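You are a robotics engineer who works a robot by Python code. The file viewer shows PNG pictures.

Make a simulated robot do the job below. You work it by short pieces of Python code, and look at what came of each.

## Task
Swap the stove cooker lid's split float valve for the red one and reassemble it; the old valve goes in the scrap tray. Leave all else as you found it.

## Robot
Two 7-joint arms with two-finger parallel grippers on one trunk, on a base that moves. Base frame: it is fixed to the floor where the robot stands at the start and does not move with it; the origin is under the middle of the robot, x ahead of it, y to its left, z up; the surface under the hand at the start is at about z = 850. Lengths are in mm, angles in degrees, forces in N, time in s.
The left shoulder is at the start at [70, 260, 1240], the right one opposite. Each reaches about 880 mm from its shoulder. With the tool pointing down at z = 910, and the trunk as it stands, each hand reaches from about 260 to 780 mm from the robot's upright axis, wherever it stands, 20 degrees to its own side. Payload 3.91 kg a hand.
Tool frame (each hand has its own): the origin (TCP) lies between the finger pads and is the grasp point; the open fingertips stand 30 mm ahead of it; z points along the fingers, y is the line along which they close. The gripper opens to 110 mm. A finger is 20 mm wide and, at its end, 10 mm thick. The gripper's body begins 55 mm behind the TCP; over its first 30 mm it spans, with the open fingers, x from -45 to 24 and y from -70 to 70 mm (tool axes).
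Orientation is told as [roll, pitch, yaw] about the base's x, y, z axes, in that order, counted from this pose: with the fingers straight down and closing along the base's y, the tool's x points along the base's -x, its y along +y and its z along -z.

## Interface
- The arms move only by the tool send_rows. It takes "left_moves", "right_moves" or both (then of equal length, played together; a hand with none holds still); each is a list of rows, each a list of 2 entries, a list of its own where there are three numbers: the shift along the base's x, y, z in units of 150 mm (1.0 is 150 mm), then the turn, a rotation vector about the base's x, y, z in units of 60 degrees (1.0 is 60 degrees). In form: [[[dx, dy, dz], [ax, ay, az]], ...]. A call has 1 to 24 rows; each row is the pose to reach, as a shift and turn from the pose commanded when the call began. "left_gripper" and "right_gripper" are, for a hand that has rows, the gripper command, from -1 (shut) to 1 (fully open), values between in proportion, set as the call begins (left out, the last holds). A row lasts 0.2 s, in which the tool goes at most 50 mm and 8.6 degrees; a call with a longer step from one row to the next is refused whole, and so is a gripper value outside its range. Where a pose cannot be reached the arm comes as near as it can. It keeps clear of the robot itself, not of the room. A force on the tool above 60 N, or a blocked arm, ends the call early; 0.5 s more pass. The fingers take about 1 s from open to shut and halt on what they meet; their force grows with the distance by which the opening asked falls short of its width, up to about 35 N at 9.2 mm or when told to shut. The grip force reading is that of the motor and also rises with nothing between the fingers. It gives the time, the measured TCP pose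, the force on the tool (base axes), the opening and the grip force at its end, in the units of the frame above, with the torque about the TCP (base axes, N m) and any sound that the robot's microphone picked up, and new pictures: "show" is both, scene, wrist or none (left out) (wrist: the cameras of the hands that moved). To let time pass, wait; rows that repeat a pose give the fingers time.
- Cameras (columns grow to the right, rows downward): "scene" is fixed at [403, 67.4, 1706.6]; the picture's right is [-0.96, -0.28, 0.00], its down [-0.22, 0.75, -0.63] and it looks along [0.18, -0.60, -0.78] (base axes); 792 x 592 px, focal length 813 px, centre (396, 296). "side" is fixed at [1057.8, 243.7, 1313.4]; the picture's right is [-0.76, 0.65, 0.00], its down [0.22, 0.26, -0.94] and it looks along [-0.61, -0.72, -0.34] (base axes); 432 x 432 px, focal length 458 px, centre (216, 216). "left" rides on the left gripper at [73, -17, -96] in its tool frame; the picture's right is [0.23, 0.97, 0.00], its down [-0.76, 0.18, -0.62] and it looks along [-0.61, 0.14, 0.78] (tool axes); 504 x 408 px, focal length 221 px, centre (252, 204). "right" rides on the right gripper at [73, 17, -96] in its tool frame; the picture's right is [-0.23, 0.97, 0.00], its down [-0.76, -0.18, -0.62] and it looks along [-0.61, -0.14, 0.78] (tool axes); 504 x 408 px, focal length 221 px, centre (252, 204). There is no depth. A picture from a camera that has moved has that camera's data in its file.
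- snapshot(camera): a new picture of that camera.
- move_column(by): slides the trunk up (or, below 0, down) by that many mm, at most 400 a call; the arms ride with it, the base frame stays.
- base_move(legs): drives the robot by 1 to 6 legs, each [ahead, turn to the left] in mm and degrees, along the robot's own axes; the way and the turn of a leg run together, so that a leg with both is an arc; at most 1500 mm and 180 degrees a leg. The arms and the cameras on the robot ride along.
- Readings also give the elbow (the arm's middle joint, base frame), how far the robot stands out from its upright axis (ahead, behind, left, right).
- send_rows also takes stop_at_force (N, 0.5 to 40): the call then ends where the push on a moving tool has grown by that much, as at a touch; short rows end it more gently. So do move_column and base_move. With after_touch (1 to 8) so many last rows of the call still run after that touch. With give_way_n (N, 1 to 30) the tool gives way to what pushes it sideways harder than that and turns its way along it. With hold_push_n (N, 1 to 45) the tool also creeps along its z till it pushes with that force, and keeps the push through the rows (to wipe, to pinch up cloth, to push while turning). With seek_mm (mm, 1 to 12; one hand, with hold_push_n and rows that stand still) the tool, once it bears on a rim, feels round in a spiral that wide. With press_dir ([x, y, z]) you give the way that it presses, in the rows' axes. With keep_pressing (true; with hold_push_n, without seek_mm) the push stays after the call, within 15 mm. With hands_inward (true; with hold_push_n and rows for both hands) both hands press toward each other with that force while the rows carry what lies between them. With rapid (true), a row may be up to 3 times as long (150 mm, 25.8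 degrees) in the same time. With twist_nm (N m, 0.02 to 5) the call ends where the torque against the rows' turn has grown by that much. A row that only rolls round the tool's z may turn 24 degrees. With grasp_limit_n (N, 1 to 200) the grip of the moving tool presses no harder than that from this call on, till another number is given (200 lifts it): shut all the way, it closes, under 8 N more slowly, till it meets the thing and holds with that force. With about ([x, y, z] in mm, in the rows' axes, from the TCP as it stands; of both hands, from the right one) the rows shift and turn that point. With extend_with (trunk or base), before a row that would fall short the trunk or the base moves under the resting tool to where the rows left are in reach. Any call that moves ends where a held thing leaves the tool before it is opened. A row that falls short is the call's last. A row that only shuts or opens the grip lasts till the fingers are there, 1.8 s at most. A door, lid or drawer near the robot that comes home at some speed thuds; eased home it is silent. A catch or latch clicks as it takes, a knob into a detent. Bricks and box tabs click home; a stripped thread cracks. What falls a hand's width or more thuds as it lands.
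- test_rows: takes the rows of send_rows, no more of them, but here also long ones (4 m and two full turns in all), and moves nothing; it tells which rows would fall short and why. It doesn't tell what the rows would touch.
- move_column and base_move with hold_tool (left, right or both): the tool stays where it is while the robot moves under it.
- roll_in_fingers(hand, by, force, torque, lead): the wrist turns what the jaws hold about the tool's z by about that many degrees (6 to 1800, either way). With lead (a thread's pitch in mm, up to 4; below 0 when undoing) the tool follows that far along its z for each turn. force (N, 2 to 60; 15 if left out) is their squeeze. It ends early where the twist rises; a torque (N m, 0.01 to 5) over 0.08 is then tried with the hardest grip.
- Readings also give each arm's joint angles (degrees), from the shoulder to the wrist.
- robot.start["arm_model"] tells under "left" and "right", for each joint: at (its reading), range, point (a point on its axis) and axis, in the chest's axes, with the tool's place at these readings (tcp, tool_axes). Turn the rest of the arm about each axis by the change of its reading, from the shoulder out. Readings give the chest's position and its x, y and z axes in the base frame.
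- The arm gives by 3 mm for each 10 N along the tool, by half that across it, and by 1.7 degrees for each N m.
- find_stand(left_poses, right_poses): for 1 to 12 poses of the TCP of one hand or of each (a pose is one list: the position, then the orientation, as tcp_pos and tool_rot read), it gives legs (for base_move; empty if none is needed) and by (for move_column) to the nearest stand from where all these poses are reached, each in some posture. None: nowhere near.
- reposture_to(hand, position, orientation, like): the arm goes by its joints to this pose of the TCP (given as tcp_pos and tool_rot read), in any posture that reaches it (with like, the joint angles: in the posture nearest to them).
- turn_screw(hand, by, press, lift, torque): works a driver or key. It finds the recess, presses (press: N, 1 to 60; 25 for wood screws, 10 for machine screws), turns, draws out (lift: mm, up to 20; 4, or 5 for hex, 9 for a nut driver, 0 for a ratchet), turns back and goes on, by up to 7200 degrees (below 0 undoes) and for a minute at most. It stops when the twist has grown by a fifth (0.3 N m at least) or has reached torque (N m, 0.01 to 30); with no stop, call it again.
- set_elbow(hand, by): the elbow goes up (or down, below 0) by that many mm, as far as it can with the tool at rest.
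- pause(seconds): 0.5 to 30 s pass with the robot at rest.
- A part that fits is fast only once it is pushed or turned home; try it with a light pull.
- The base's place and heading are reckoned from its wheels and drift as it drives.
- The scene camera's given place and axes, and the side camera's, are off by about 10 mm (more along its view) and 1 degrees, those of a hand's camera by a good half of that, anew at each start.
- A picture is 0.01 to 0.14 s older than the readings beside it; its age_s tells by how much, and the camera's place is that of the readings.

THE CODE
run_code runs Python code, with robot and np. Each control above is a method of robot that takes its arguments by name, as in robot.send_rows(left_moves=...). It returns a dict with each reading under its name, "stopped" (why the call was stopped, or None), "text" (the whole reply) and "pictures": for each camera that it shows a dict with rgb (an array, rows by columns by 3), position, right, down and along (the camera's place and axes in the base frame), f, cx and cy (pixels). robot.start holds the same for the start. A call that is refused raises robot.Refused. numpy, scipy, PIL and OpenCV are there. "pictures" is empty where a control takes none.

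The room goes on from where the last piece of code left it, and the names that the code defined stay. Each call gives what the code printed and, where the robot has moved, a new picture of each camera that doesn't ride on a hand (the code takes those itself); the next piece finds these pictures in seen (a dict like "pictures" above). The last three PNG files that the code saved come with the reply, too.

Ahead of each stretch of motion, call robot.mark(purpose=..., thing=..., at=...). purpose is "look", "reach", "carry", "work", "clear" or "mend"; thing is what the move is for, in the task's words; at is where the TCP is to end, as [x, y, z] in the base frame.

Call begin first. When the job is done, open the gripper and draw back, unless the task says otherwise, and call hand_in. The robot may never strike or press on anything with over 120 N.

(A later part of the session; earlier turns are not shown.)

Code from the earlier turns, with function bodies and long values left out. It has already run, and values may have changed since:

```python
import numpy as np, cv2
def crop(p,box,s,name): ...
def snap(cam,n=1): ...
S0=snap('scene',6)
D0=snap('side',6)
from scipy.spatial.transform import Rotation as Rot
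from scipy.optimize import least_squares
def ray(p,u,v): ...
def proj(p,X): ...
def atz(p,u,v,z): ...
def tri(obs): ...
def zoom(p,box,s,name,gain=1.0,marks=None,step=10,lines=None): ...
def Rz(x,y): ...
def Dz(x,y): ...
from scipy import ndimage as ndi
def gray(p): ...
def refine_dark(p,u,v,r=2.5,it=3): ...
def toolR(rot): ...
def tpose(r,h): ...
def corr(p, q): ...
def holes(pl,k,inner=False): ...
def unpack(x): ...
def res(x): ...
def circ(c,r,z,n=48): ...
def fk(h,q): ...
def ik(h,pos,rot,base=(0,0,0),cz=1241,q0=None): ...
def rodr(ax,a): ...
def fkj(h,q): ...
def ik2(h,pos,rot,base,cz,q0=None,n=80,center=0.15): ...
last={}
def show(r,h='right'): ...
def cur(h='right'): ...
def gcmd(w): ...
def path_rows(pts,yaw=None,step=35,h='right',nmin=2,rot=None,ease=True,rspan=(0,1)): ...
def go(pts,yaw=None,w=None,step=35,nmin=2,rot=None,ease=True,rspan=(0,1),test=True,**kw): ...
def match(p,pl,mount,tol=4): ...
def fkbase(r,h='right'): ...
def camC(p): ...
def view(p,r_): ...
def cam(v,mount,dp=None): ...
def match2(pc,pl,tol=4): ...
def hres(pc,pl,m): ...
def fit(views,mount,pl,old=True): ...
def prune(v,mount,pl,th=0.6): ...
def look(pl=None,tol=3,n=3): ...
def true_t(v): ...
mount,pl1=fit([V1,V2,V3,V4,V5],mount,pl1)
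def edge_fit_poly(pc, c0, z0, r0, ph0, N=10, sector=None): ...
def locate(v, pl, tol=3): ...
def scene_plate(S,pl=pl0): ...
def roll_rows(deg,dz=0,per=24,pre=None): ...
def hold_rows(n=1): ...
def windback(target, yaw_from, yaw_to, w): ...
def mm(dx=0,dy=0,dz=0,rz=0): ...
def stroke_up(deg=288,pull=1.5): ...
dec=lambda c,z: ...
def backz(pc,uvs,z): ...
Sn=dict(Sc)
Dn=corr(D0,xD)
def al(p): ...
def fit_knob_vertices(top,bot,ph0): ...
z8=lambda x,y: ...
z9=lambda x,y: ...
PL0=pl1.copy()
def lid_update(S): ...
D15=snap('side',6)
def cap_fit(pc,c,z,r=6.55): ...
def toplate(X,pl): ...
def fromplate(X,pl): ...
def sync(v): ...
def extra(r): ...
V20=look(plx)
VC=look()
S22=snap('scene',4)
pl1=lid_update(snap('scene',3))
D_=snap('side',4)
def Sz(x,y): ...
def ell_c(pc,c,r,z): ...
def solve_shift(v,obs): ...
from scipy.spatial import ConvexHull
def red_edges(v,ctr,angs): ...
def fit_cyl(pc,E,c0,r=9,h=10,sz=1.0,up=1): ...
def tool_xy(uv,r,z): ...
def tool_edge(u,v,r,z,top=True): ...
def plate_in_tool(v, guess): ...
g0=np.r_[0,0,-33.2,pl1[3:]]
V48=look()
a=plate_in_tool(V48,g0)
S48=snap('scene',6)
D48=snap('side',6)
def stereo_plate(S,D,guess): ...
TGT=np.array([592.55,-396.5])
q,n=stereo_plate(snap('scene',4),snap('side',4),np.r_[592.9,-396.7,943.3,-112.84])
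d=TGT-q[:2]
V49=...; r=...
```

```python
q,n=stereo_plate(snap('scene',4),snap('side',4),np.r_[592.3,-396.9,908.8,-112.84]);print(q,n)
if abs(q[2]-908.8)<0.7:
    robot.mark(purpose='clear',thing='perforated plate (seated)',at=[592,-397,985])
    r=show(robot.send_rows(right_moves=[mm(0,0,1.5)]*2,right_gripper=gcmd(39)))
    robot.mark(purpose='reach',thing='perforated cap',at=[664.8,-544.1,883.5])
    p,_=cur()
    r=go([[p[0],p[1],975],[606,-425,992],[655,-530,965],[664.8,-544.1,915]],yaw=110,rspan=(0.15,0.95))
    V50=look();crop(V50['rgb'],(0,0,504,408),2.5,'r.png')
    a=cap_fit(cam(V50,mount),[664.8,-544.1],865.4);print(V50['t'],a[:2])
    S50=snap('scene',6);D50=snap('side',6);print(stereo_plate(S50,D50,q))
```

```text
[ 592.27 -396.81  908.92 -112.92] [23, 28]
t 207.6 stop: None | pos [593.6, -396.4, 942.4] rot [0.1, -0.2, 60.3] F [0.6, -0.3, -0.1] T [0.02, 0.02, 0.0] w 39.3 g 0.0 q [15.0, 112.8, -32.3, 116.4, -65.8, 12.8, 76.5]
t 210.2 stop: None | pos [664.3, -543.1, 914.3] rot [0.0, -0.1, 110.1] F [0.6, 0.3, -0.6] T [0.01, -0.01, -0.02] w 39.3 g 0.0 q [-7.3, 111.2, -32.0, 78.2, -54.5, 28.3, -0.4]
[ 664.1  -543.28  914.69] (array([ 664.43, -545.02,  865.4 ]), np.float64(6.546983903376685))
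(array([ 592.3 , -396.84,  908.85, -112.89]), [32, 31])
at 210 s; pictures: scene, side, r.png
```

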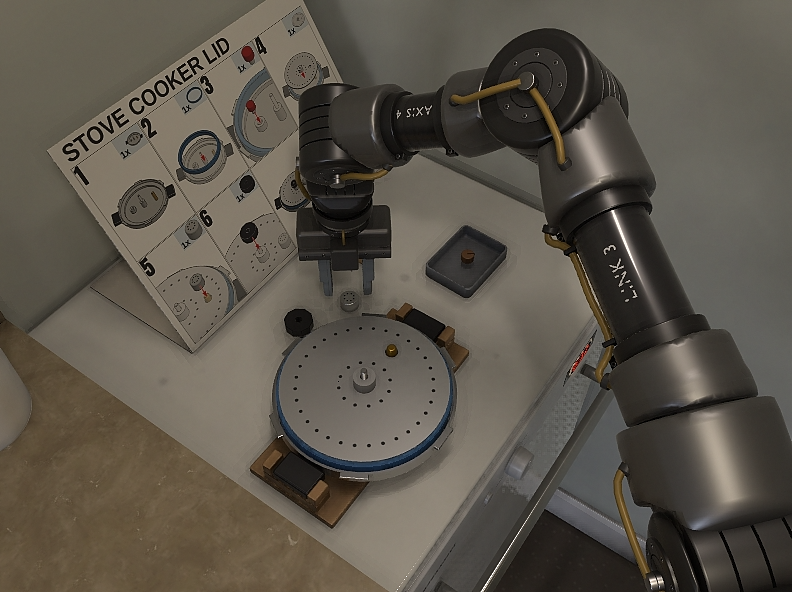

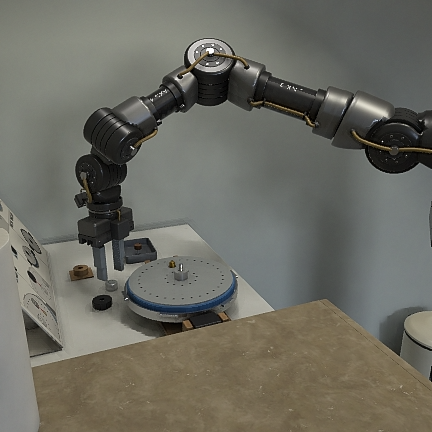

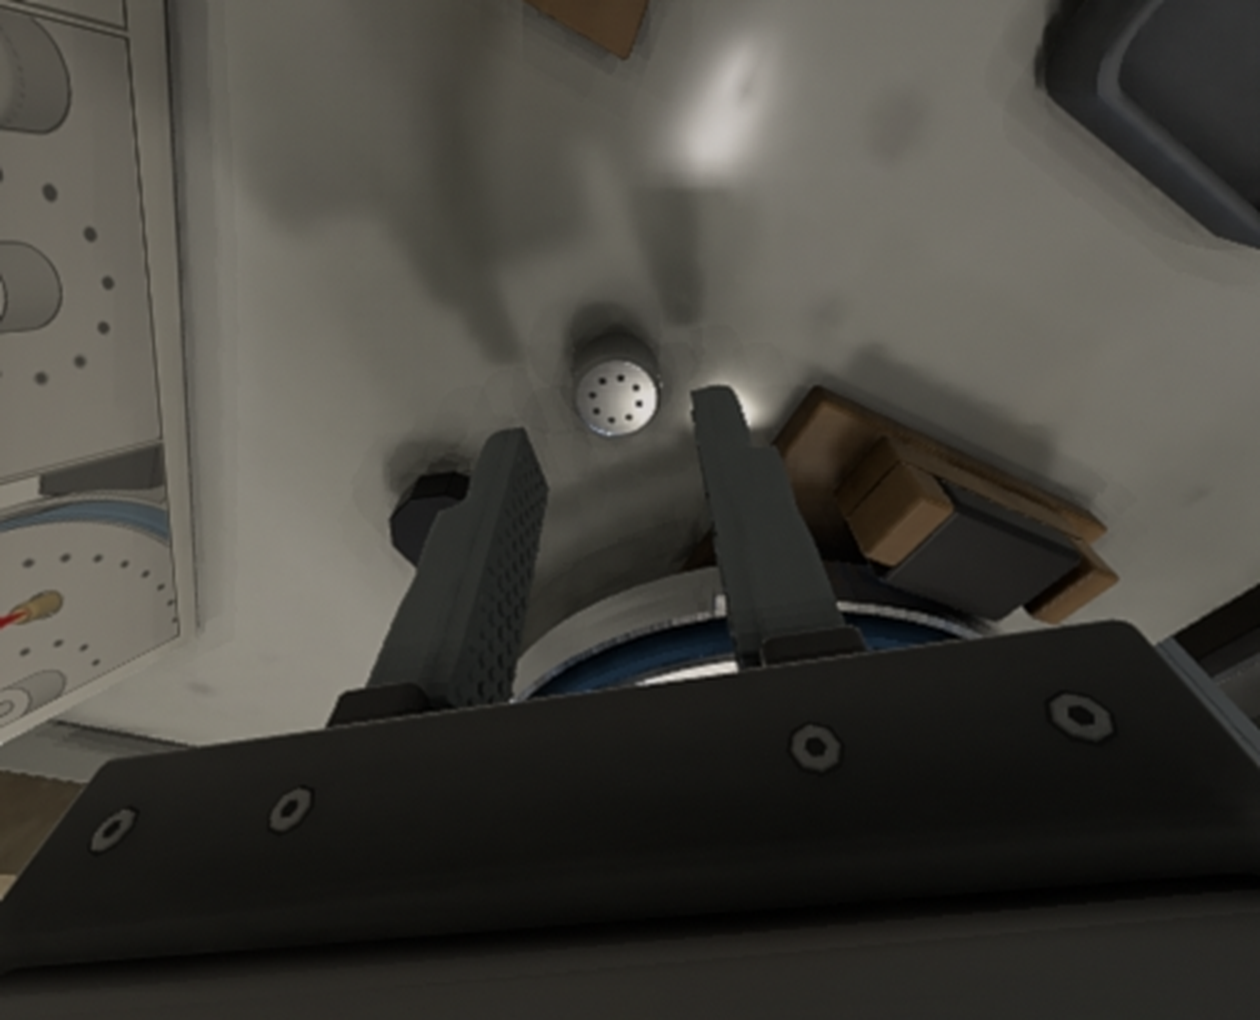

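```python
pl1=np.r_[592.3,-396.84,908.75,-112.89,-112.89-9.36]
last['right_tcp_pos']=V50['t'].tolist()
r=go([[664.3,-544.8,884.4]],yaw=110,step=12)
def cap_tool(v,z):
    vv=dict(t=np.zeros(3),R=toolR([0,0,0]),rgb=v['rgb']);a=cap_fit(cam(vv,mount),[0,0],-z);return vv['R'].T@a[0],a[1],a[2].mean(0)
print('ref',cap_tool(V20,19.1),cap_tool(VC,19.1))
V51=look();a=cap_tool(V51,V51['t'][2]-865.4);print(V51['t'],a,V51['R']@a[0])
```

```text
t 211.4 stop: None | pos [663.7, -545.4, 883.1] rot [0.0, -0.2, 110.0] F [-0.4, 0.9, -0.2] T [0.03, 0.04, 0.03] w 39.3 g 0.1 q [-9.6, 107.9, -31.0, 77.0, -53.0, 26.0, -0.7]
ref (array([ 0.45, -0.1 , 19.1 ]), np.float64(6.557908876896622), array([245.44, 186.58])) (array([ 0.43, -0.11, 19.1 ]), np.float64(6.541293949282792), array([245.43, 186.6 ]))
[ 663.15 -546.52  882.94] (array([ 0.28, -1.35, 17.54]), np.float64(6.539142645787055), array([243.36, 188.76])) [  1.33   0.25 -17.54]
at 211 s; pictures: scene, side
```

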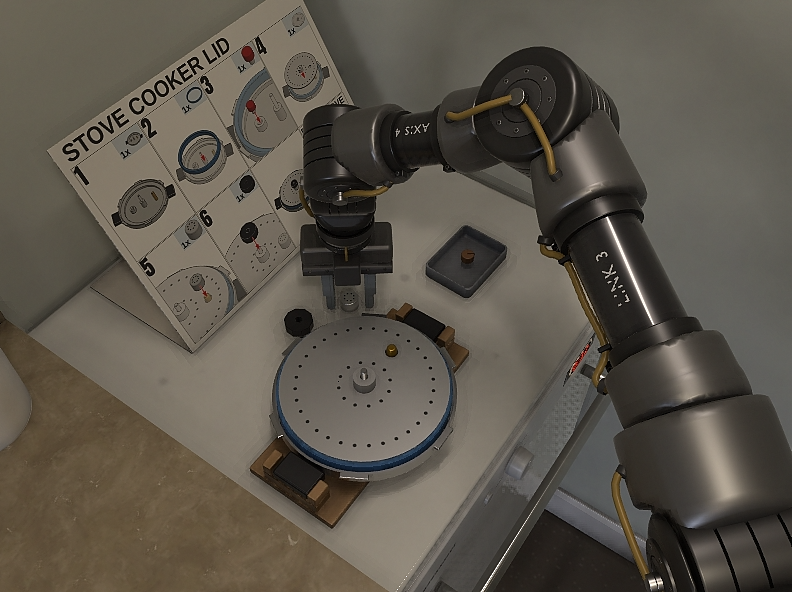

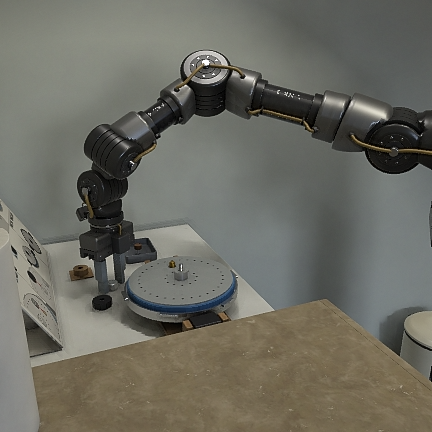

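```python
r=show(robot.send_rows(right_moves=[mm(1.0,0.3,0.8)]*2,right_gripper=-1))
V52=look();zc=V52['t'][2]-865.4;print(V52['t'],cap_tool(V52,zc))
robot.mark(purpose='carry',thing='perforated cap (back onto the vent pipe)',at=[575.9,-449.4,943.5])
if 22<r['right_gripper_width']<25:
    p,_=cur()
    r=go([[p[0],p[1],915],[650,-530,960],[595,-468,982],[575.9,-449.4,972],[575.9,-449.4,960]],yaw=110,step=30)
    V53=look(pl1);locate(V53,pl1);print(cap_tool(V53,zc))
    PIPE=np.array([575.9,-449.4,917.7])
    zoom(V53,(205,125,290,215),10,'a.png',1.6,proj(cam(V53,mount,V53['dp']),np.vstack([circ(PIPE,5.5,916.5,24),circ(PIPE,7.5,908.75,24)])))
    D53=snap('side',6);zoom(D53,(150,235,200,280),18,'b.png',1.4)
```

```text
t 212.0 stop: None | pos [664.7, -544.3, 883.5] rot [0.1, 0.3, 109.9] F [0.1, 0.2, -0.1] T [-0.05, -0.01, 0.0] w 24.0 g 34.7 q [-9.4, 108.1, -31.1, 77.5, -53.0, 25.4, -0.3]
[ 664.27 -545.22  883.75] (array([ 0.44, -0.12, 18.35]), np.float64(6.5902312191012316), array([245.39, 187.33]))
t 214.7 stop: None | pos [575.2, -450.5, 962.0] rot [-0.2, 0.0, 109.9] F [0.1, 1.1, 0.4] T [-0.02, -0.01, -0.01] w 23.9 g 35.2 q [17.9, 121.5, -45.3, 113.4, -56.1, 18.4, 18.8]
holes 29 [-0.57  0.36]
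n 28 dp [-0.24 -0.17 -0.24 -0.03  0.09  0.07] tcp [ 574.73 -450.87  961.42] rot [ -0.05  -0.07 109.92] tip [ 574.74 -450.83  935.42]
(array([ 0.44, -0.1 , 18.35]), np.float64(6.574642484145997), array([245.42, 187.32]))
at 215 s; pictures: scene, side, a.png, b.png
```

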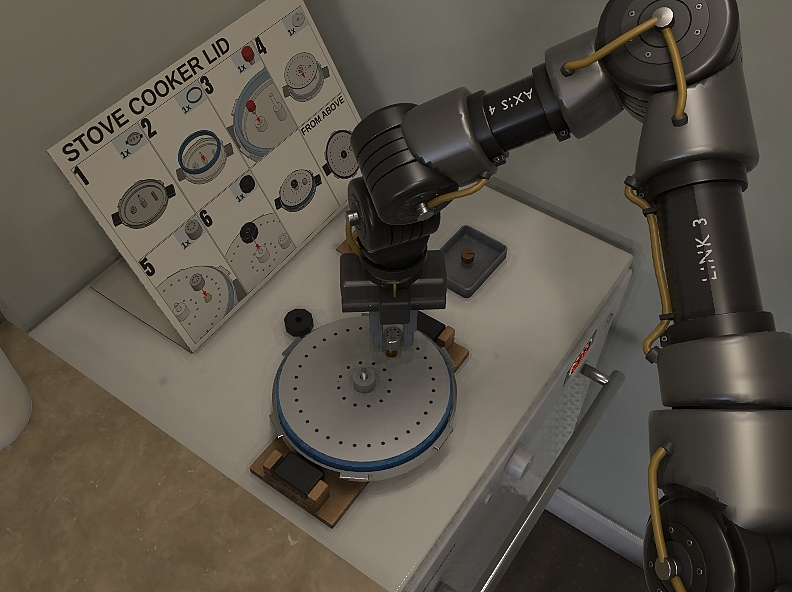

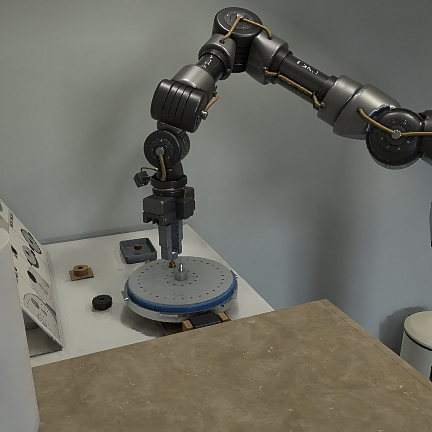

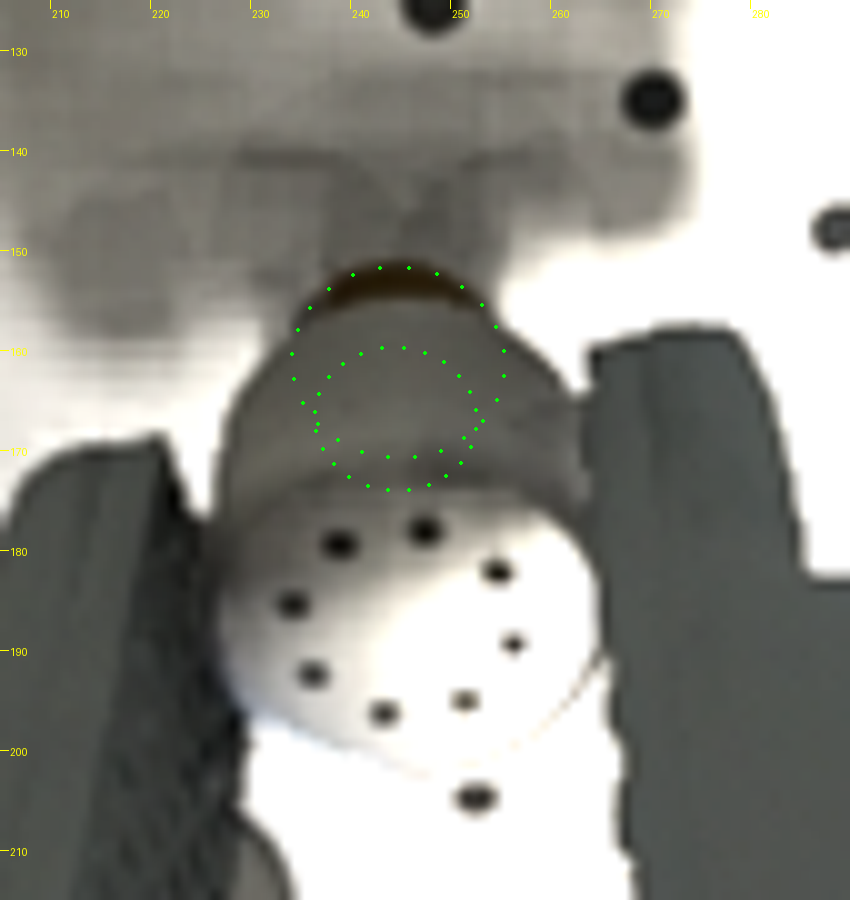

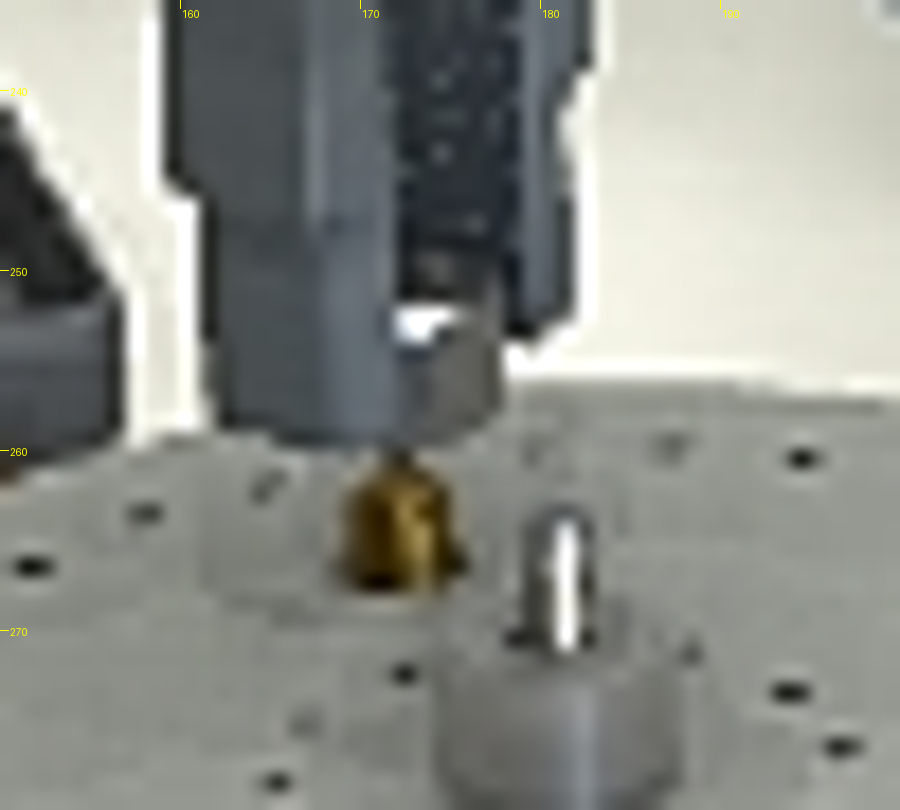

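```python
locate(V49,pl1);p49=cam(V49,mount,V49['dp'])
zoom(V49,(175,62,220,110),18,'a.png',1.6,proj(p49,np.vstack([circ(PIPE,4,917.7,24),circ(PIPE,7.5,908.75,24)])))
PIPE=atz(p49,485/2.5,232/2.5,917.7);print(PIPE)
def capaxis(v):
    Rr=Rot.from_rotvec(np.radians(v['dp'][3:])).as_matrix()@v['R'];return true_t(v)+Rr@[0.44,-0.1,34.5]
d=PIPE-capaxis(V53);print(d)
r=show(robot.send_rows(right_moves=[mm(d[0]*.8,d[1]*.8,-3.5),mm(d[0]*.8,d[1]*.8,-7)]))
V54=look(pl1);locate(V54,pl1);d=PIPE-capaxis(V54);print(d)
```

```text
n 28 dp [ 0.44  0.29  0.34 -0.    0.04  0.04] tcp [ 592.16 -396.84  943.18] rot [-0.14  0.03 60.31] tip [ 592.21 -396.89  917.18]
[ 575.94 -448.8   917.7 ]
[ 0.95  2.4  -9.22]
t 215.4 stop: None | pos [576.7, -448.9, 954.8] rot [-0.1, 0.0, 109.9] F [0.1, 0.5, 0.4] T [-0.02, -0.03, 0.03] w 23.9 g 35.2 q [17.6, 120.7, -45.4, 113.6, -55.9, 17.4, 19.2]
holes 28 [-0.94 -0.35]
n 25 dp [-0.7   0.58 -0.39 -0.02  0.    0.09] tcp [ 575.58 -449.09  953.92] rot [ -0.06  -0.03 109.91] tip [ 575.6  -449.06  927.92]
[ 0.09  0.64 -1.72]
at 215 s; pictures: scene, side, a.png
```

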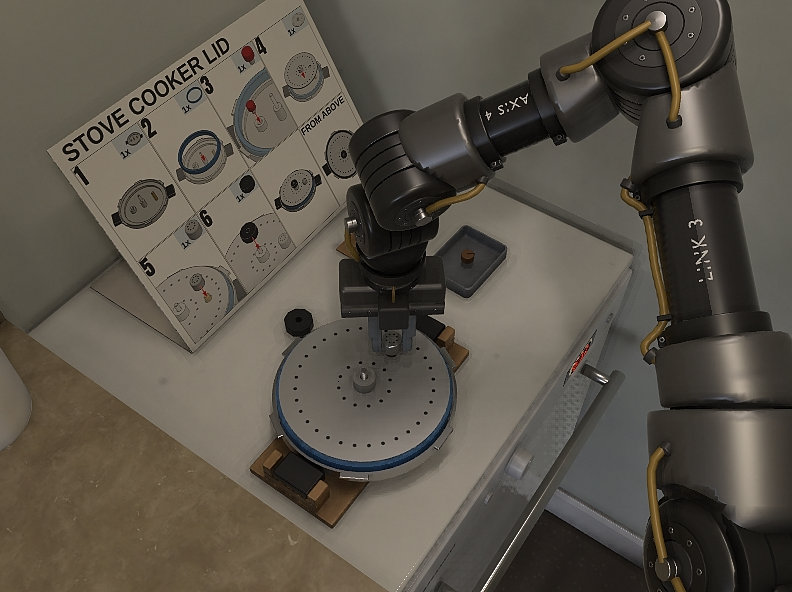

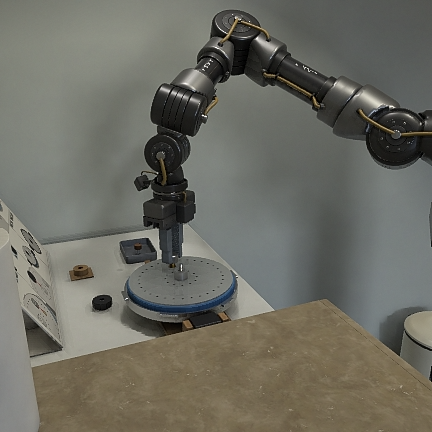

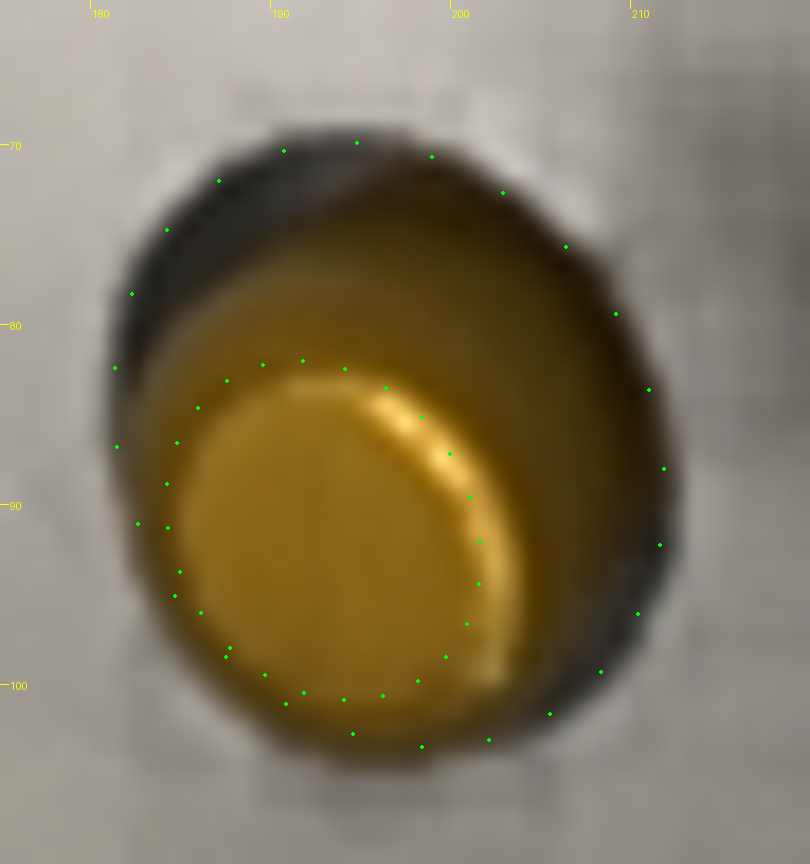

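```python
robot.mark(purpose='work',thing='perforated cap (press it home on the vent pipe)',at=[575.7,-448.8,943.6])
r=show(robot.send_rows(right_moves=[mm(0,0.3,-z) for z in (2,4,6,8,10,11.5,13,14.5,16,17)]+[mm(0,0.3,-17)]*2,stop_at_force=15));print(extra(r))
V55=look(pl1);locate(V55,pl1);print(cap_tool(V55,zc),true_t(V55)[2]-zc)
zoom(V55,(205,125,290,215),10,'a.png',1.6)
```

```text
t 218.2 stop: stopped in row 12 (right hand): the force on the tool changed by as much as was asked; the commanded pose now lies on the row's line, as far along as the tool got | pos [576.0, -448.2, 943.4] rot [0.1, 0.1, 109.8] F [-2.5, 1.7, 2.4] T [0.04, 0.06, 0.0] w 23.9 g 35.1 q [17.4, 119.4, -46.1, 113.4, -55.4, 15.9, 19.4]
['right_mean force: [-0.39, -1.32, 14.72]', "right joints allow a turn about the tool's z of: [150.0, -200.0]", 'heard: snap', "stopped in row 12 (right hand): the force on the tool changed by as much as was asked; the commanded pose now lies on the row's line, as far along as the tool got"]
holes 26 [-0.2  -0.68]
n 25 dp [-0.17  0.6  -0.03 -0.05 -0.07  0.02] tcp [ 575.57 -448.57  943.49] rot [ -0.07   0.15 109.8 ] tip [ 575.62 -448.62  917.49]
(array([ 0.39, -0.11, 18.35]), np.float64(6.550198195671535), array([245.42, 187.39])) 925.1389187608198
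at 218 s; pictures: scene, side, a.png
```

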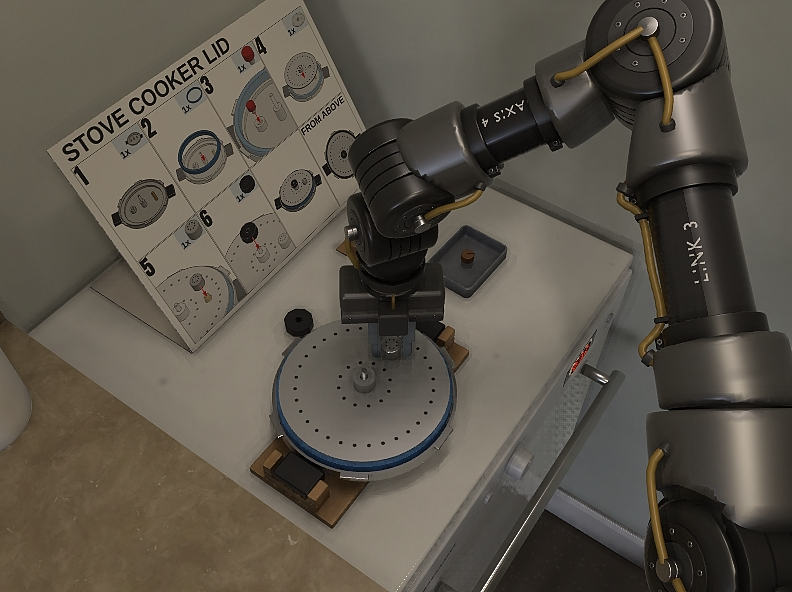

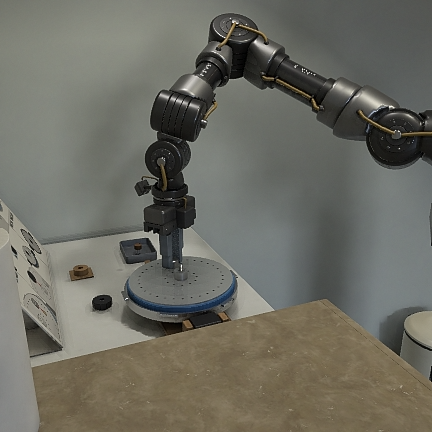

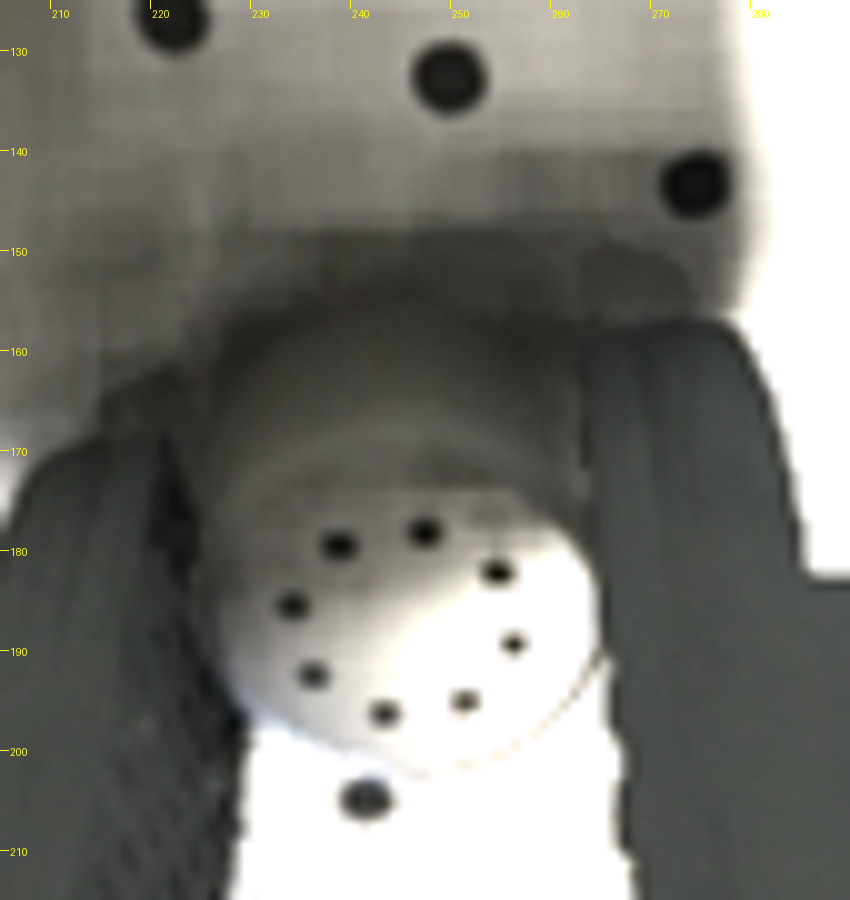

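```python
robot.mark(purpose='clear',thing='perforated cap (snapped on)',at=[575.6,-448.6,980])
r=show(robot.send_rows(right_moves=[mm(0,0,0.8)]*2,right_gripper=gcmd(52)))
robot.mark(purpose='reach',thing='knob',at=[716,-489.9,884.7])
p,_=cur()
r=go([[p[0],p[1],972],[610,-459,985],[700,-485,965],[716,-489.9,917]],yaw=196,rspan=(0.12,0.95))
V56=look();crop(V56['rgb'],(0,0,504,408),2.5,'r.png');print(V56['t'])
def knob_fit(pc,c0,z0,ph0,sxy=3,sz=0.3,angs=np.arange(0,360,4)):
    g=gray(pc);ctr=proj(pc,np.r_[c0,z0-4]);E=[]
    for a in np.radians(angs):
        rr=np.arange(15,42,0.1);uu=ctr[0]+rr*np.cos(a);vv=ctr[1]+rr*np.sin(a)
        s=ndi.map_coordinates(g,[vv-0.5,uu-0.5],order=1);d=np.gradient(ndi.gaussian_filter1d(s,4));i=np.argmax((d>0.5*d.max()));j=i+np.argmax(d[i:i+20])
        E.append((uu[j],vv[j]))
    E=np.array(E)
    def res(q):
        a=np.radians(q[3]+np.arange(10)*36)
        Pn=np.vstack([np.stack([q[0]+18.75*np.cos(a),q[1]+18.75*np.sin(a),z+0*a],1) for z in (q[2],q[2]-12.85)])
        h=ConvexHull(proj(pc,Pn));return np.r_[(E@h.equations[:,:2].T+h.equations[:,2]).max(1)/0.25,(q[:2]-c0)/sxy,(q[2]-z0)/sz]
    f=least_squares(res,[*c0,z0,ph0],loss='soft_l1');f=least_squares(res,f.x,loss='cauchy');return f.x,np.median(np.abs(f.fun))*0.25,E
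kq,sd,E=knob_fit(cam(V56,mount),np.array([716,-489.9]),866.6,160);print(kq,sd)
zoom(V56,(205,115,290,200),10,'a.png',2,E)
```

```text
t 219.6 stop: None | pos [577.4, -450.1, 944.1] rot [0.0, 0.1, 109.8] F [-0.8, -0.1, 0.4] T [-0.05, 0.0, -0.01] w 51.7 g 0.0 q [17.3, 119.4, -46.0, 113.2, -55.4, 15.9, 19.3]
t 223.5 stop: None | pos [715.1, -490.2, 915.2] rot [-0.2, -0.1, -163.8] F [-0.4, -0.4, 0.4] T [0.01, 0.0, 0.0] w 51.7 g 0.0 q [-30.2, 120.6, -23.1, 78.8, -36.7, 35.5, -70.1]
[ 715.86 -490.3   915.36]
[ 715.73 -489.5   866.92  159.18] 0.1213081138762675
at 224 s; pictures: scene, side, r.png, a.png
```

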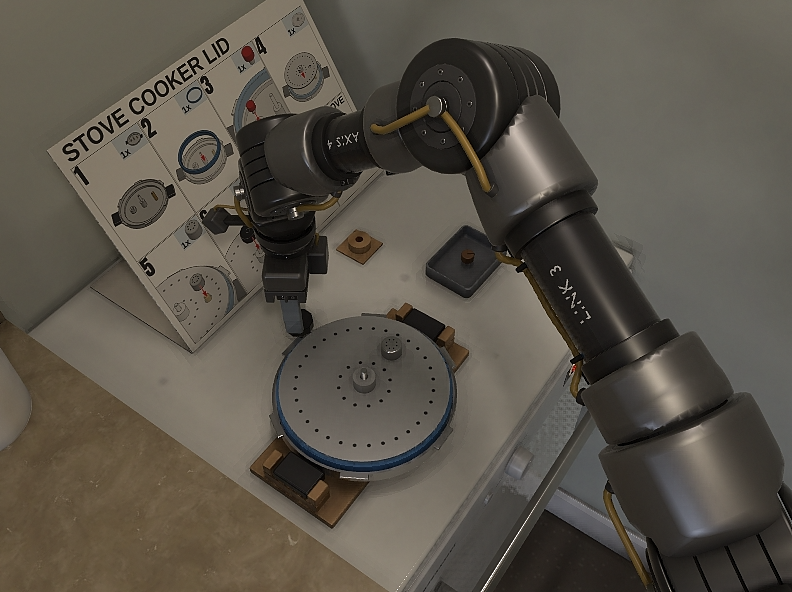

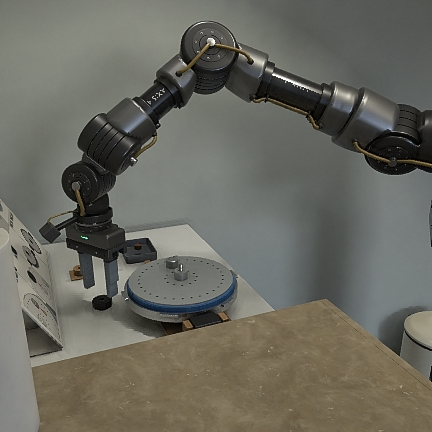

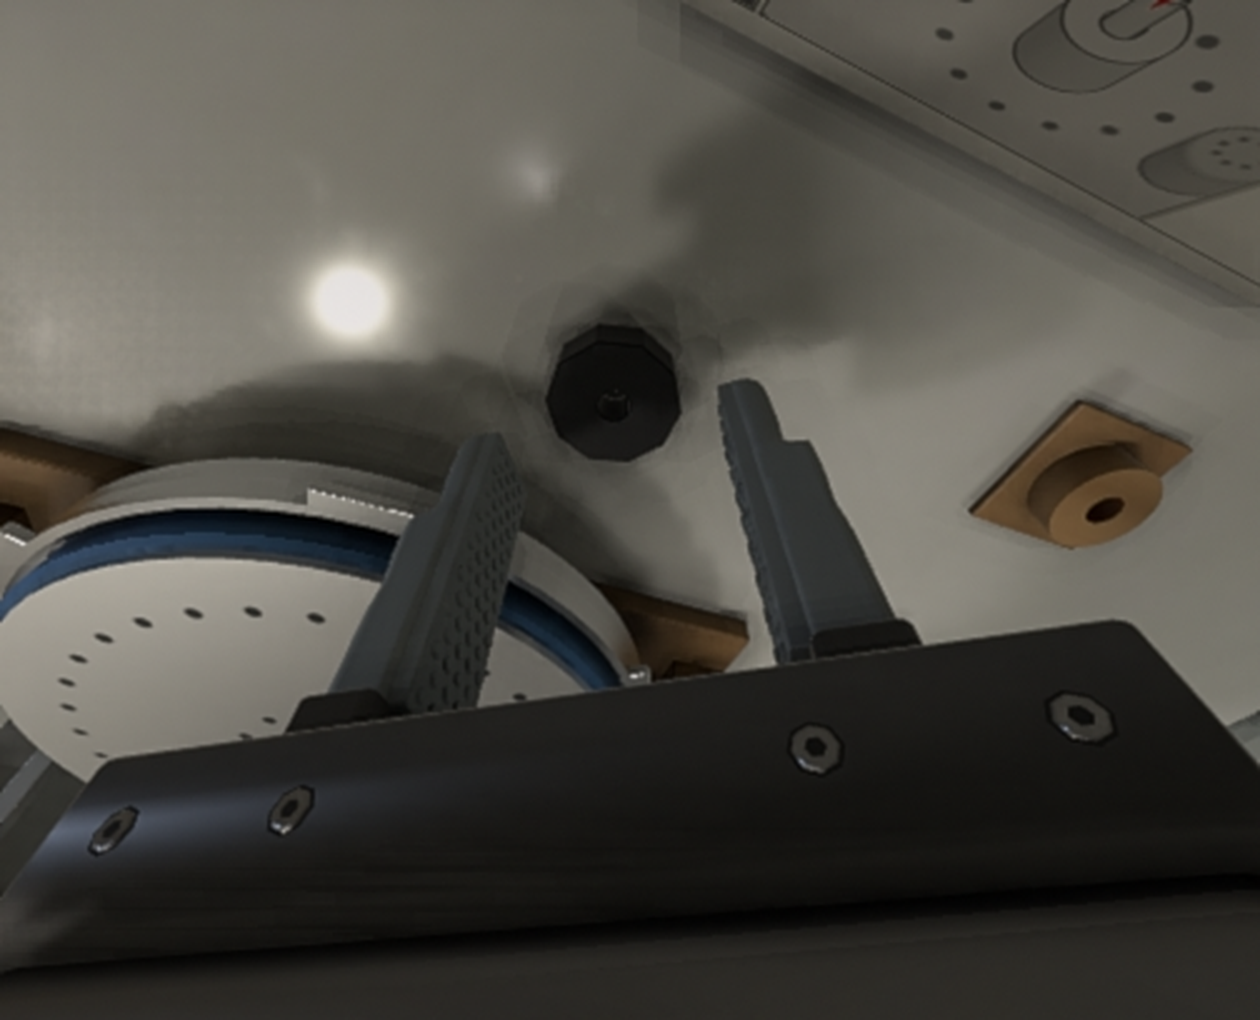

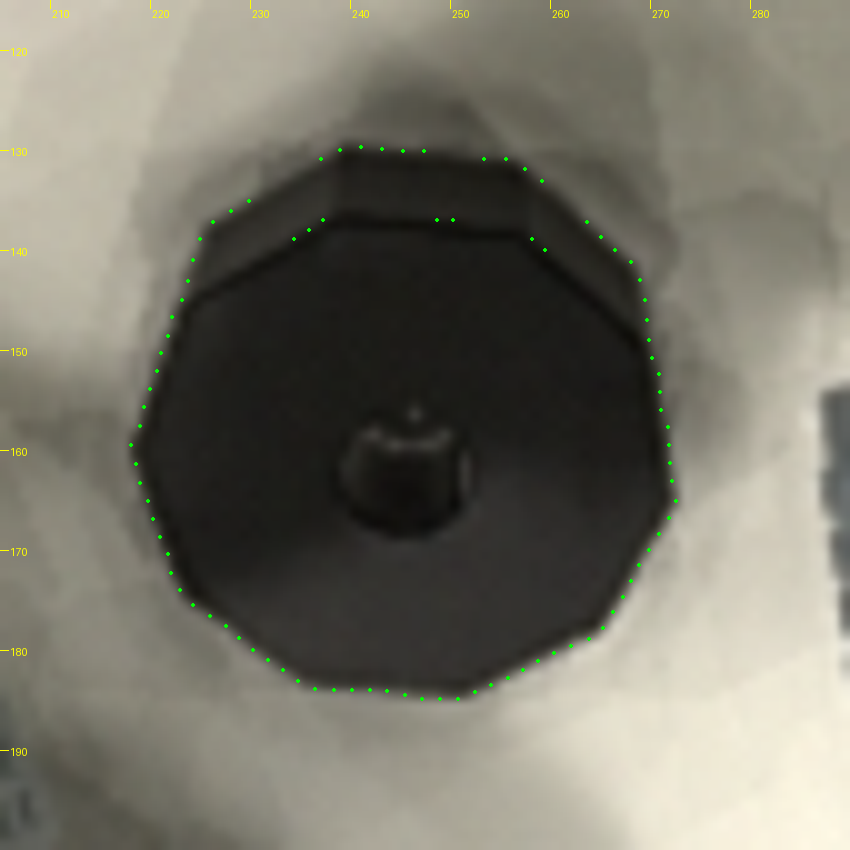

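```python
p56=cam(V56,mount)
l1,e1=tri([(Sn,260+228/6,290+281/6),(p56,412/2.5,514/2.5)]);l2,e2=tri([(Sn,260+131/6,290+383/6),(p56,308/2.5,490/2.5)])
print(l1,e1,np.linalg.norm(l1[:2]-pl1[:2]),l2,e2,np.linalg.norm(l2[:2]-pl1[:2]))
Rk=toolR([0,0,195.5]);cor=[kq[:2]+(Rk@[sx,sy*38,0])[:2] for sx in(-10,10) for sy in (-1,1)];print([(c.round(0),np.linalg.norm(c-pl1[:2]).round(0)) for c in cor])
last['right_tcp_pos']=V56['t'].tolist()
r=go([[kq[0],kq[1],886]],yaw=195.3,step=10,w=46,stop_at_force=8)
V57=look();print(V57['t'])
def knob_tool(v,z,ph=0,angs=np.r_[np.arange(60,121,4),np.arange(220,321,4)],sz=0.2):
    vv=dict(t=np.zeros(3),R=toolR([0,0,0]),rgb=v['rgb']);q,sd,E=knob_fit(cam(vv,mount),np.zeros(2),-z,ph,angs=angs,sz=sz);return vv['R'].T@q[:3],q[3],sd,E
a=knob_tool(V57,V57['t'][2]-866.8,angs=np.arange(0,360,4));print(a[:3],V57['R']@a[0]);zoom(V57,(200,135,290,220),10,'a.png',2,a[3])
```

```text
[ 696.63 -442.    896.08] [array([-2.1,  1.3]), array([3.7, 3.2])] 113.69015124626594 [ 704.6  -415.84  894.94] [array([ 0., -0.]), array([-0.1, -0. ])] 113.8992091186701
[(array([ 696., -456.]), np.float64(119.0)), (array([ 716., -529.]), np.float64(181.0)), (array([ 715., -450.]), np.float64(134.0)), (array([ 736., -523.]), np.float64(191.0))]
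t 225.3 stop: None | pos [716.7, -489.7, 886.8] rot [-0.2, 0.3, -164.8] F [0.1, 0.2, 0.6] T [0.05, -0.03, 0.0] w 45.9 g 0.0 q [-34.5, 118.2, -20.2, 77.9, -35.0, 33.1, -68.6]
[ 717.   -489.92  887.02]
(array([-1.37, -0.91, 18.98]), np.float64(-0.50720521791845), np.float64(0.14504079583707608)) [ -1.49   0.61 -18.98]
at 225 s; pictures: scene, side, a.png
```

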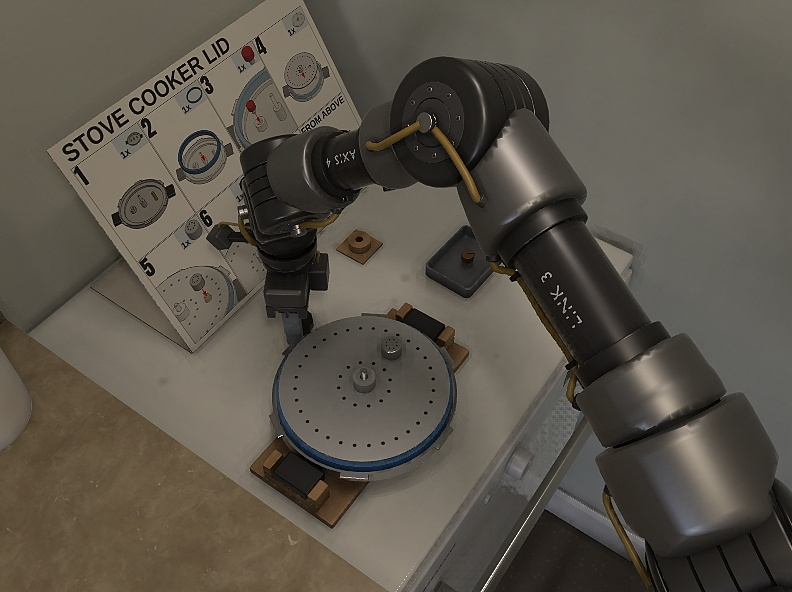

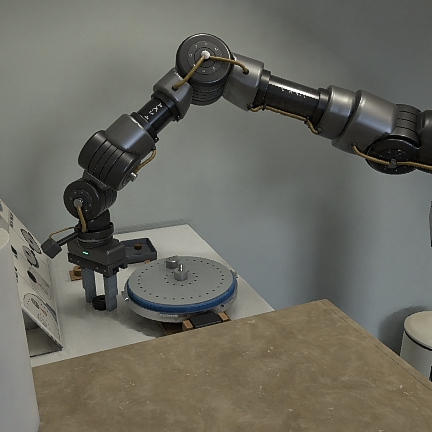

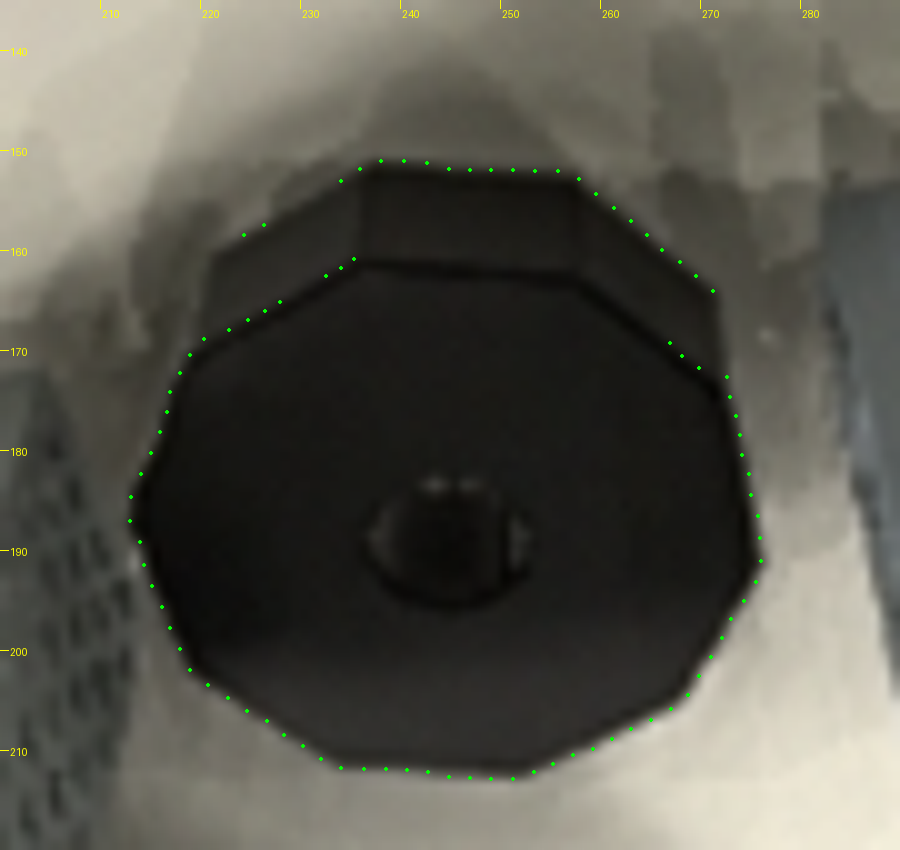

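```python
r=show(robot.send_rows(right_moves=[mm(-1.1,0.4,-0.5)]*2,right_gripper=-1))
V58=look();print(V58['t']);a=knob_tool(V58,V58['t'][2]-867.2);print(a[:3]);zoom(V58,(200,135,290,220),10,'a.png',2,a[3])
ZK=a[0][2]
robot.mark(purpose='carry',thing='knob (back onto the stud)',at=[592.4,-396.6,967])
if 35<r['right_gripper_width']<38.5 and np.linalg.norm(a[0][:2])<1.5:
    p,_=cur()
    r=go([[p[0]+0.5,p[1]-0.5,925],[700,-478,975],[615,-413,998],[592.4,-396.6,990],[592.4,-396.6,982]],yaw=295,step=30,rspan=(0.2,0.92))
    V59=look(pl1);locate(V59,pl1);a=knob_tool(V59,ZK);print(a[:3]);zoom(V59,(200,115,290,220),9,'b.png',2,a[3])
```

```text
t 226.2 stop: None | pos [714.6, -487.9, 885.2] rot [0.1, 0.3, -164.7] F [0.7, -0.5, 0.7] T [0.04, -0.06, 0.0] w 36.9 g 35.1 q [-34.1, 118.2, -20.4, 78.6, -35.1, 32.3, -68.4]
[ 714.94 -488.03  885.12]
(array([-0.35, -0.  , 18.12]), np.float64(0.3238179977203356), np.float64(0.1408879470772817))
t 231.2 stop: None | pos [591.5, -395.1, 984.9] rot [0.1, -0.2, -65.3] F [0.0, 0.6, -0.7] T [0.02, 0.03, -0.02] w 36.9 g 34.5 q [-4.8, 136.0, -39.4, 118.7, -31.6, 22.4, -151.6]
holes 34 [ 0.08 -0.65]
n 33 dp [ 0.12 -0.64 -0.85 -0.02  0.06 -0.02] tcp [ 592.18 -396.28  983.72] rot [  0.04  -0.21 -65.37] tip [ 592.23 -396.36  957.72]
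(array([-0.49, -0.01, 18.37]), np.float64(0.1834434877434525), np.float64(0.09156371209328995))
at 231 s; pictures: scene, side, a.png, b.png
```

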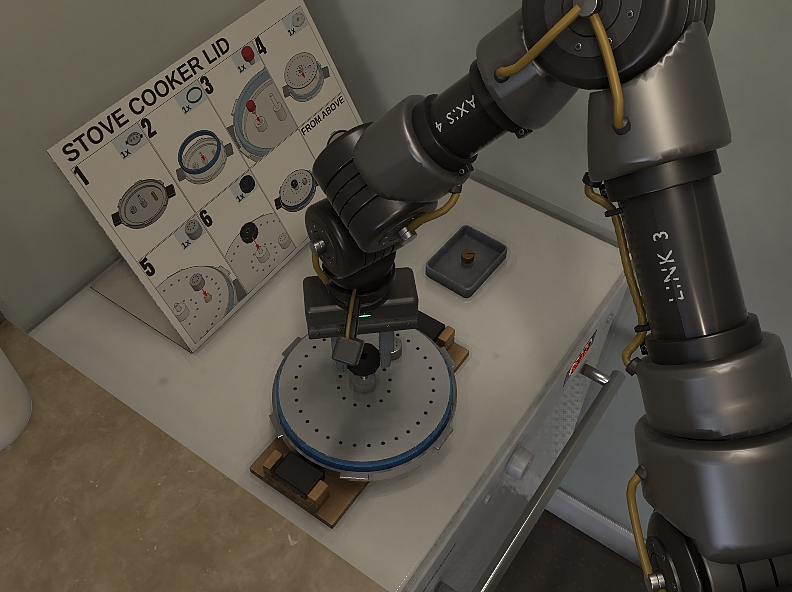

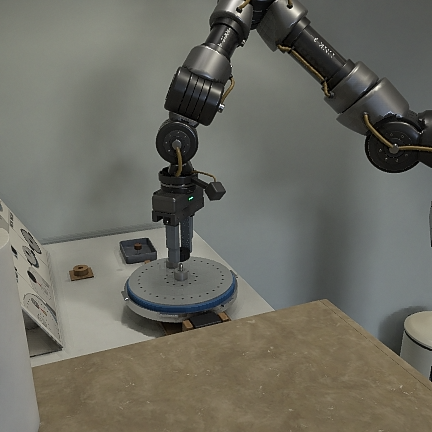

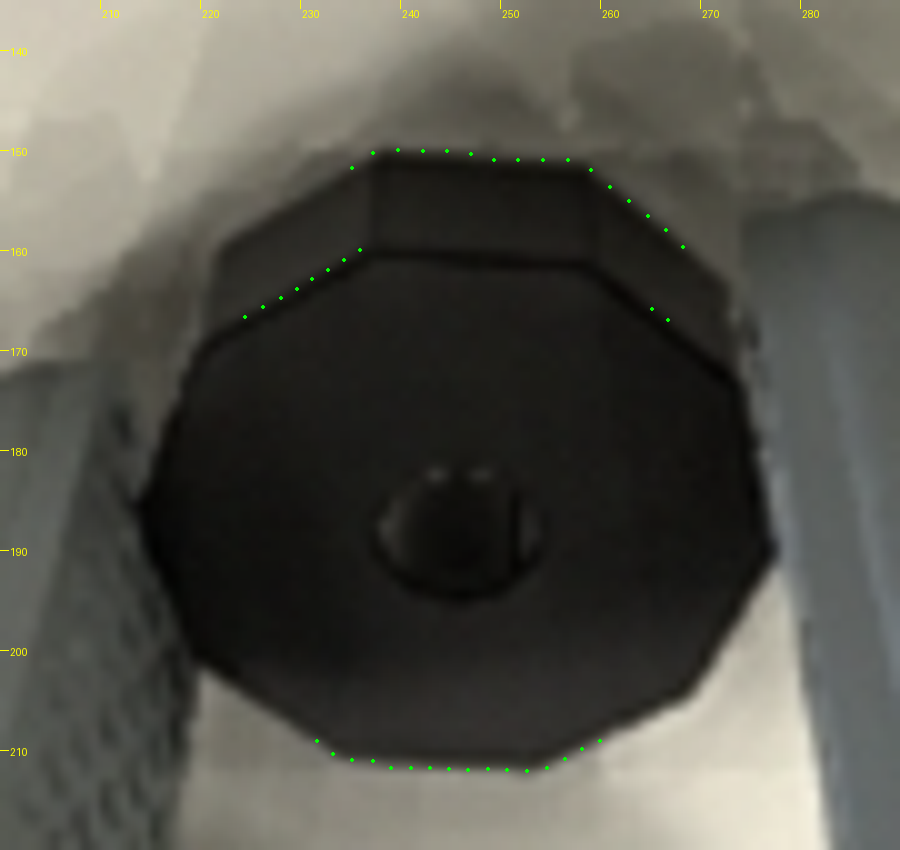

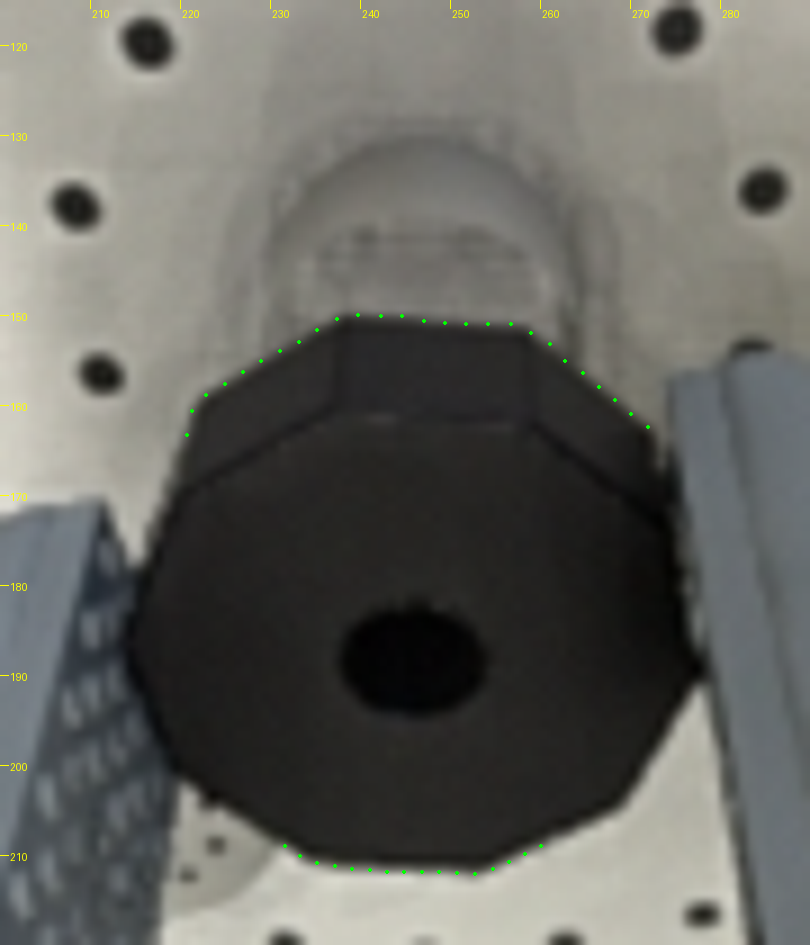

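```python
r=show(robot.send_rows(right_moves=[mm(0,0.1,-z) for z in (3,6,9,11.5,14,16,17.5,19,20)],stop_at_force=6));print(extra(r))
V60=look(pl1);locate(V60,pl1);a=knob_tool(V60,ZK);print(a[:3],'knob top',true_t(V60)[2]-a[0][2]);zoom(V60,(200,115,290,220),9,'b.png',2,a[3])
```

```text
t 233.6 stop: stopped in row 9 (right hand): the force on the tool changed by as much as was asked; the commanded pose now lies on the row's line, as far along as the tool got | pos [591.6, -396.8, 965.7] rot [0.1, -0.2, -65.3] F [0.5, 1.0, 1.8] T [0.04, 0.03, 0.03] w 36.9 g 34.8 q [-6.2, 133.8, -39.3, 118.7, -31.3, 20.0, -151.6]
["right joints allow a turn about the tool's z of: [330.0, -20.0]", "stopped in row 9 (right hand): the force on the tool changed by as much as was asked; the commanded pose now lies on the row's line, as far along as the tool got"]
holes 32 [-0.62  0.31]
n 32 dp [ 0.36  0.38  0.54  0.05 -0.    0.14] tcp [ 591.97 -396.    966.05] rot [  0.06  -0.14 -65.21] tip [ 592.02 -396.04  940.05]
(array([-0.5 , -0.02, 18.49]), np.float64(0.15991622073685857), np.float64(0.08662622228990813)) knob top 947.5669283840368
at 234 s; pictures: scene, side, b.png
```

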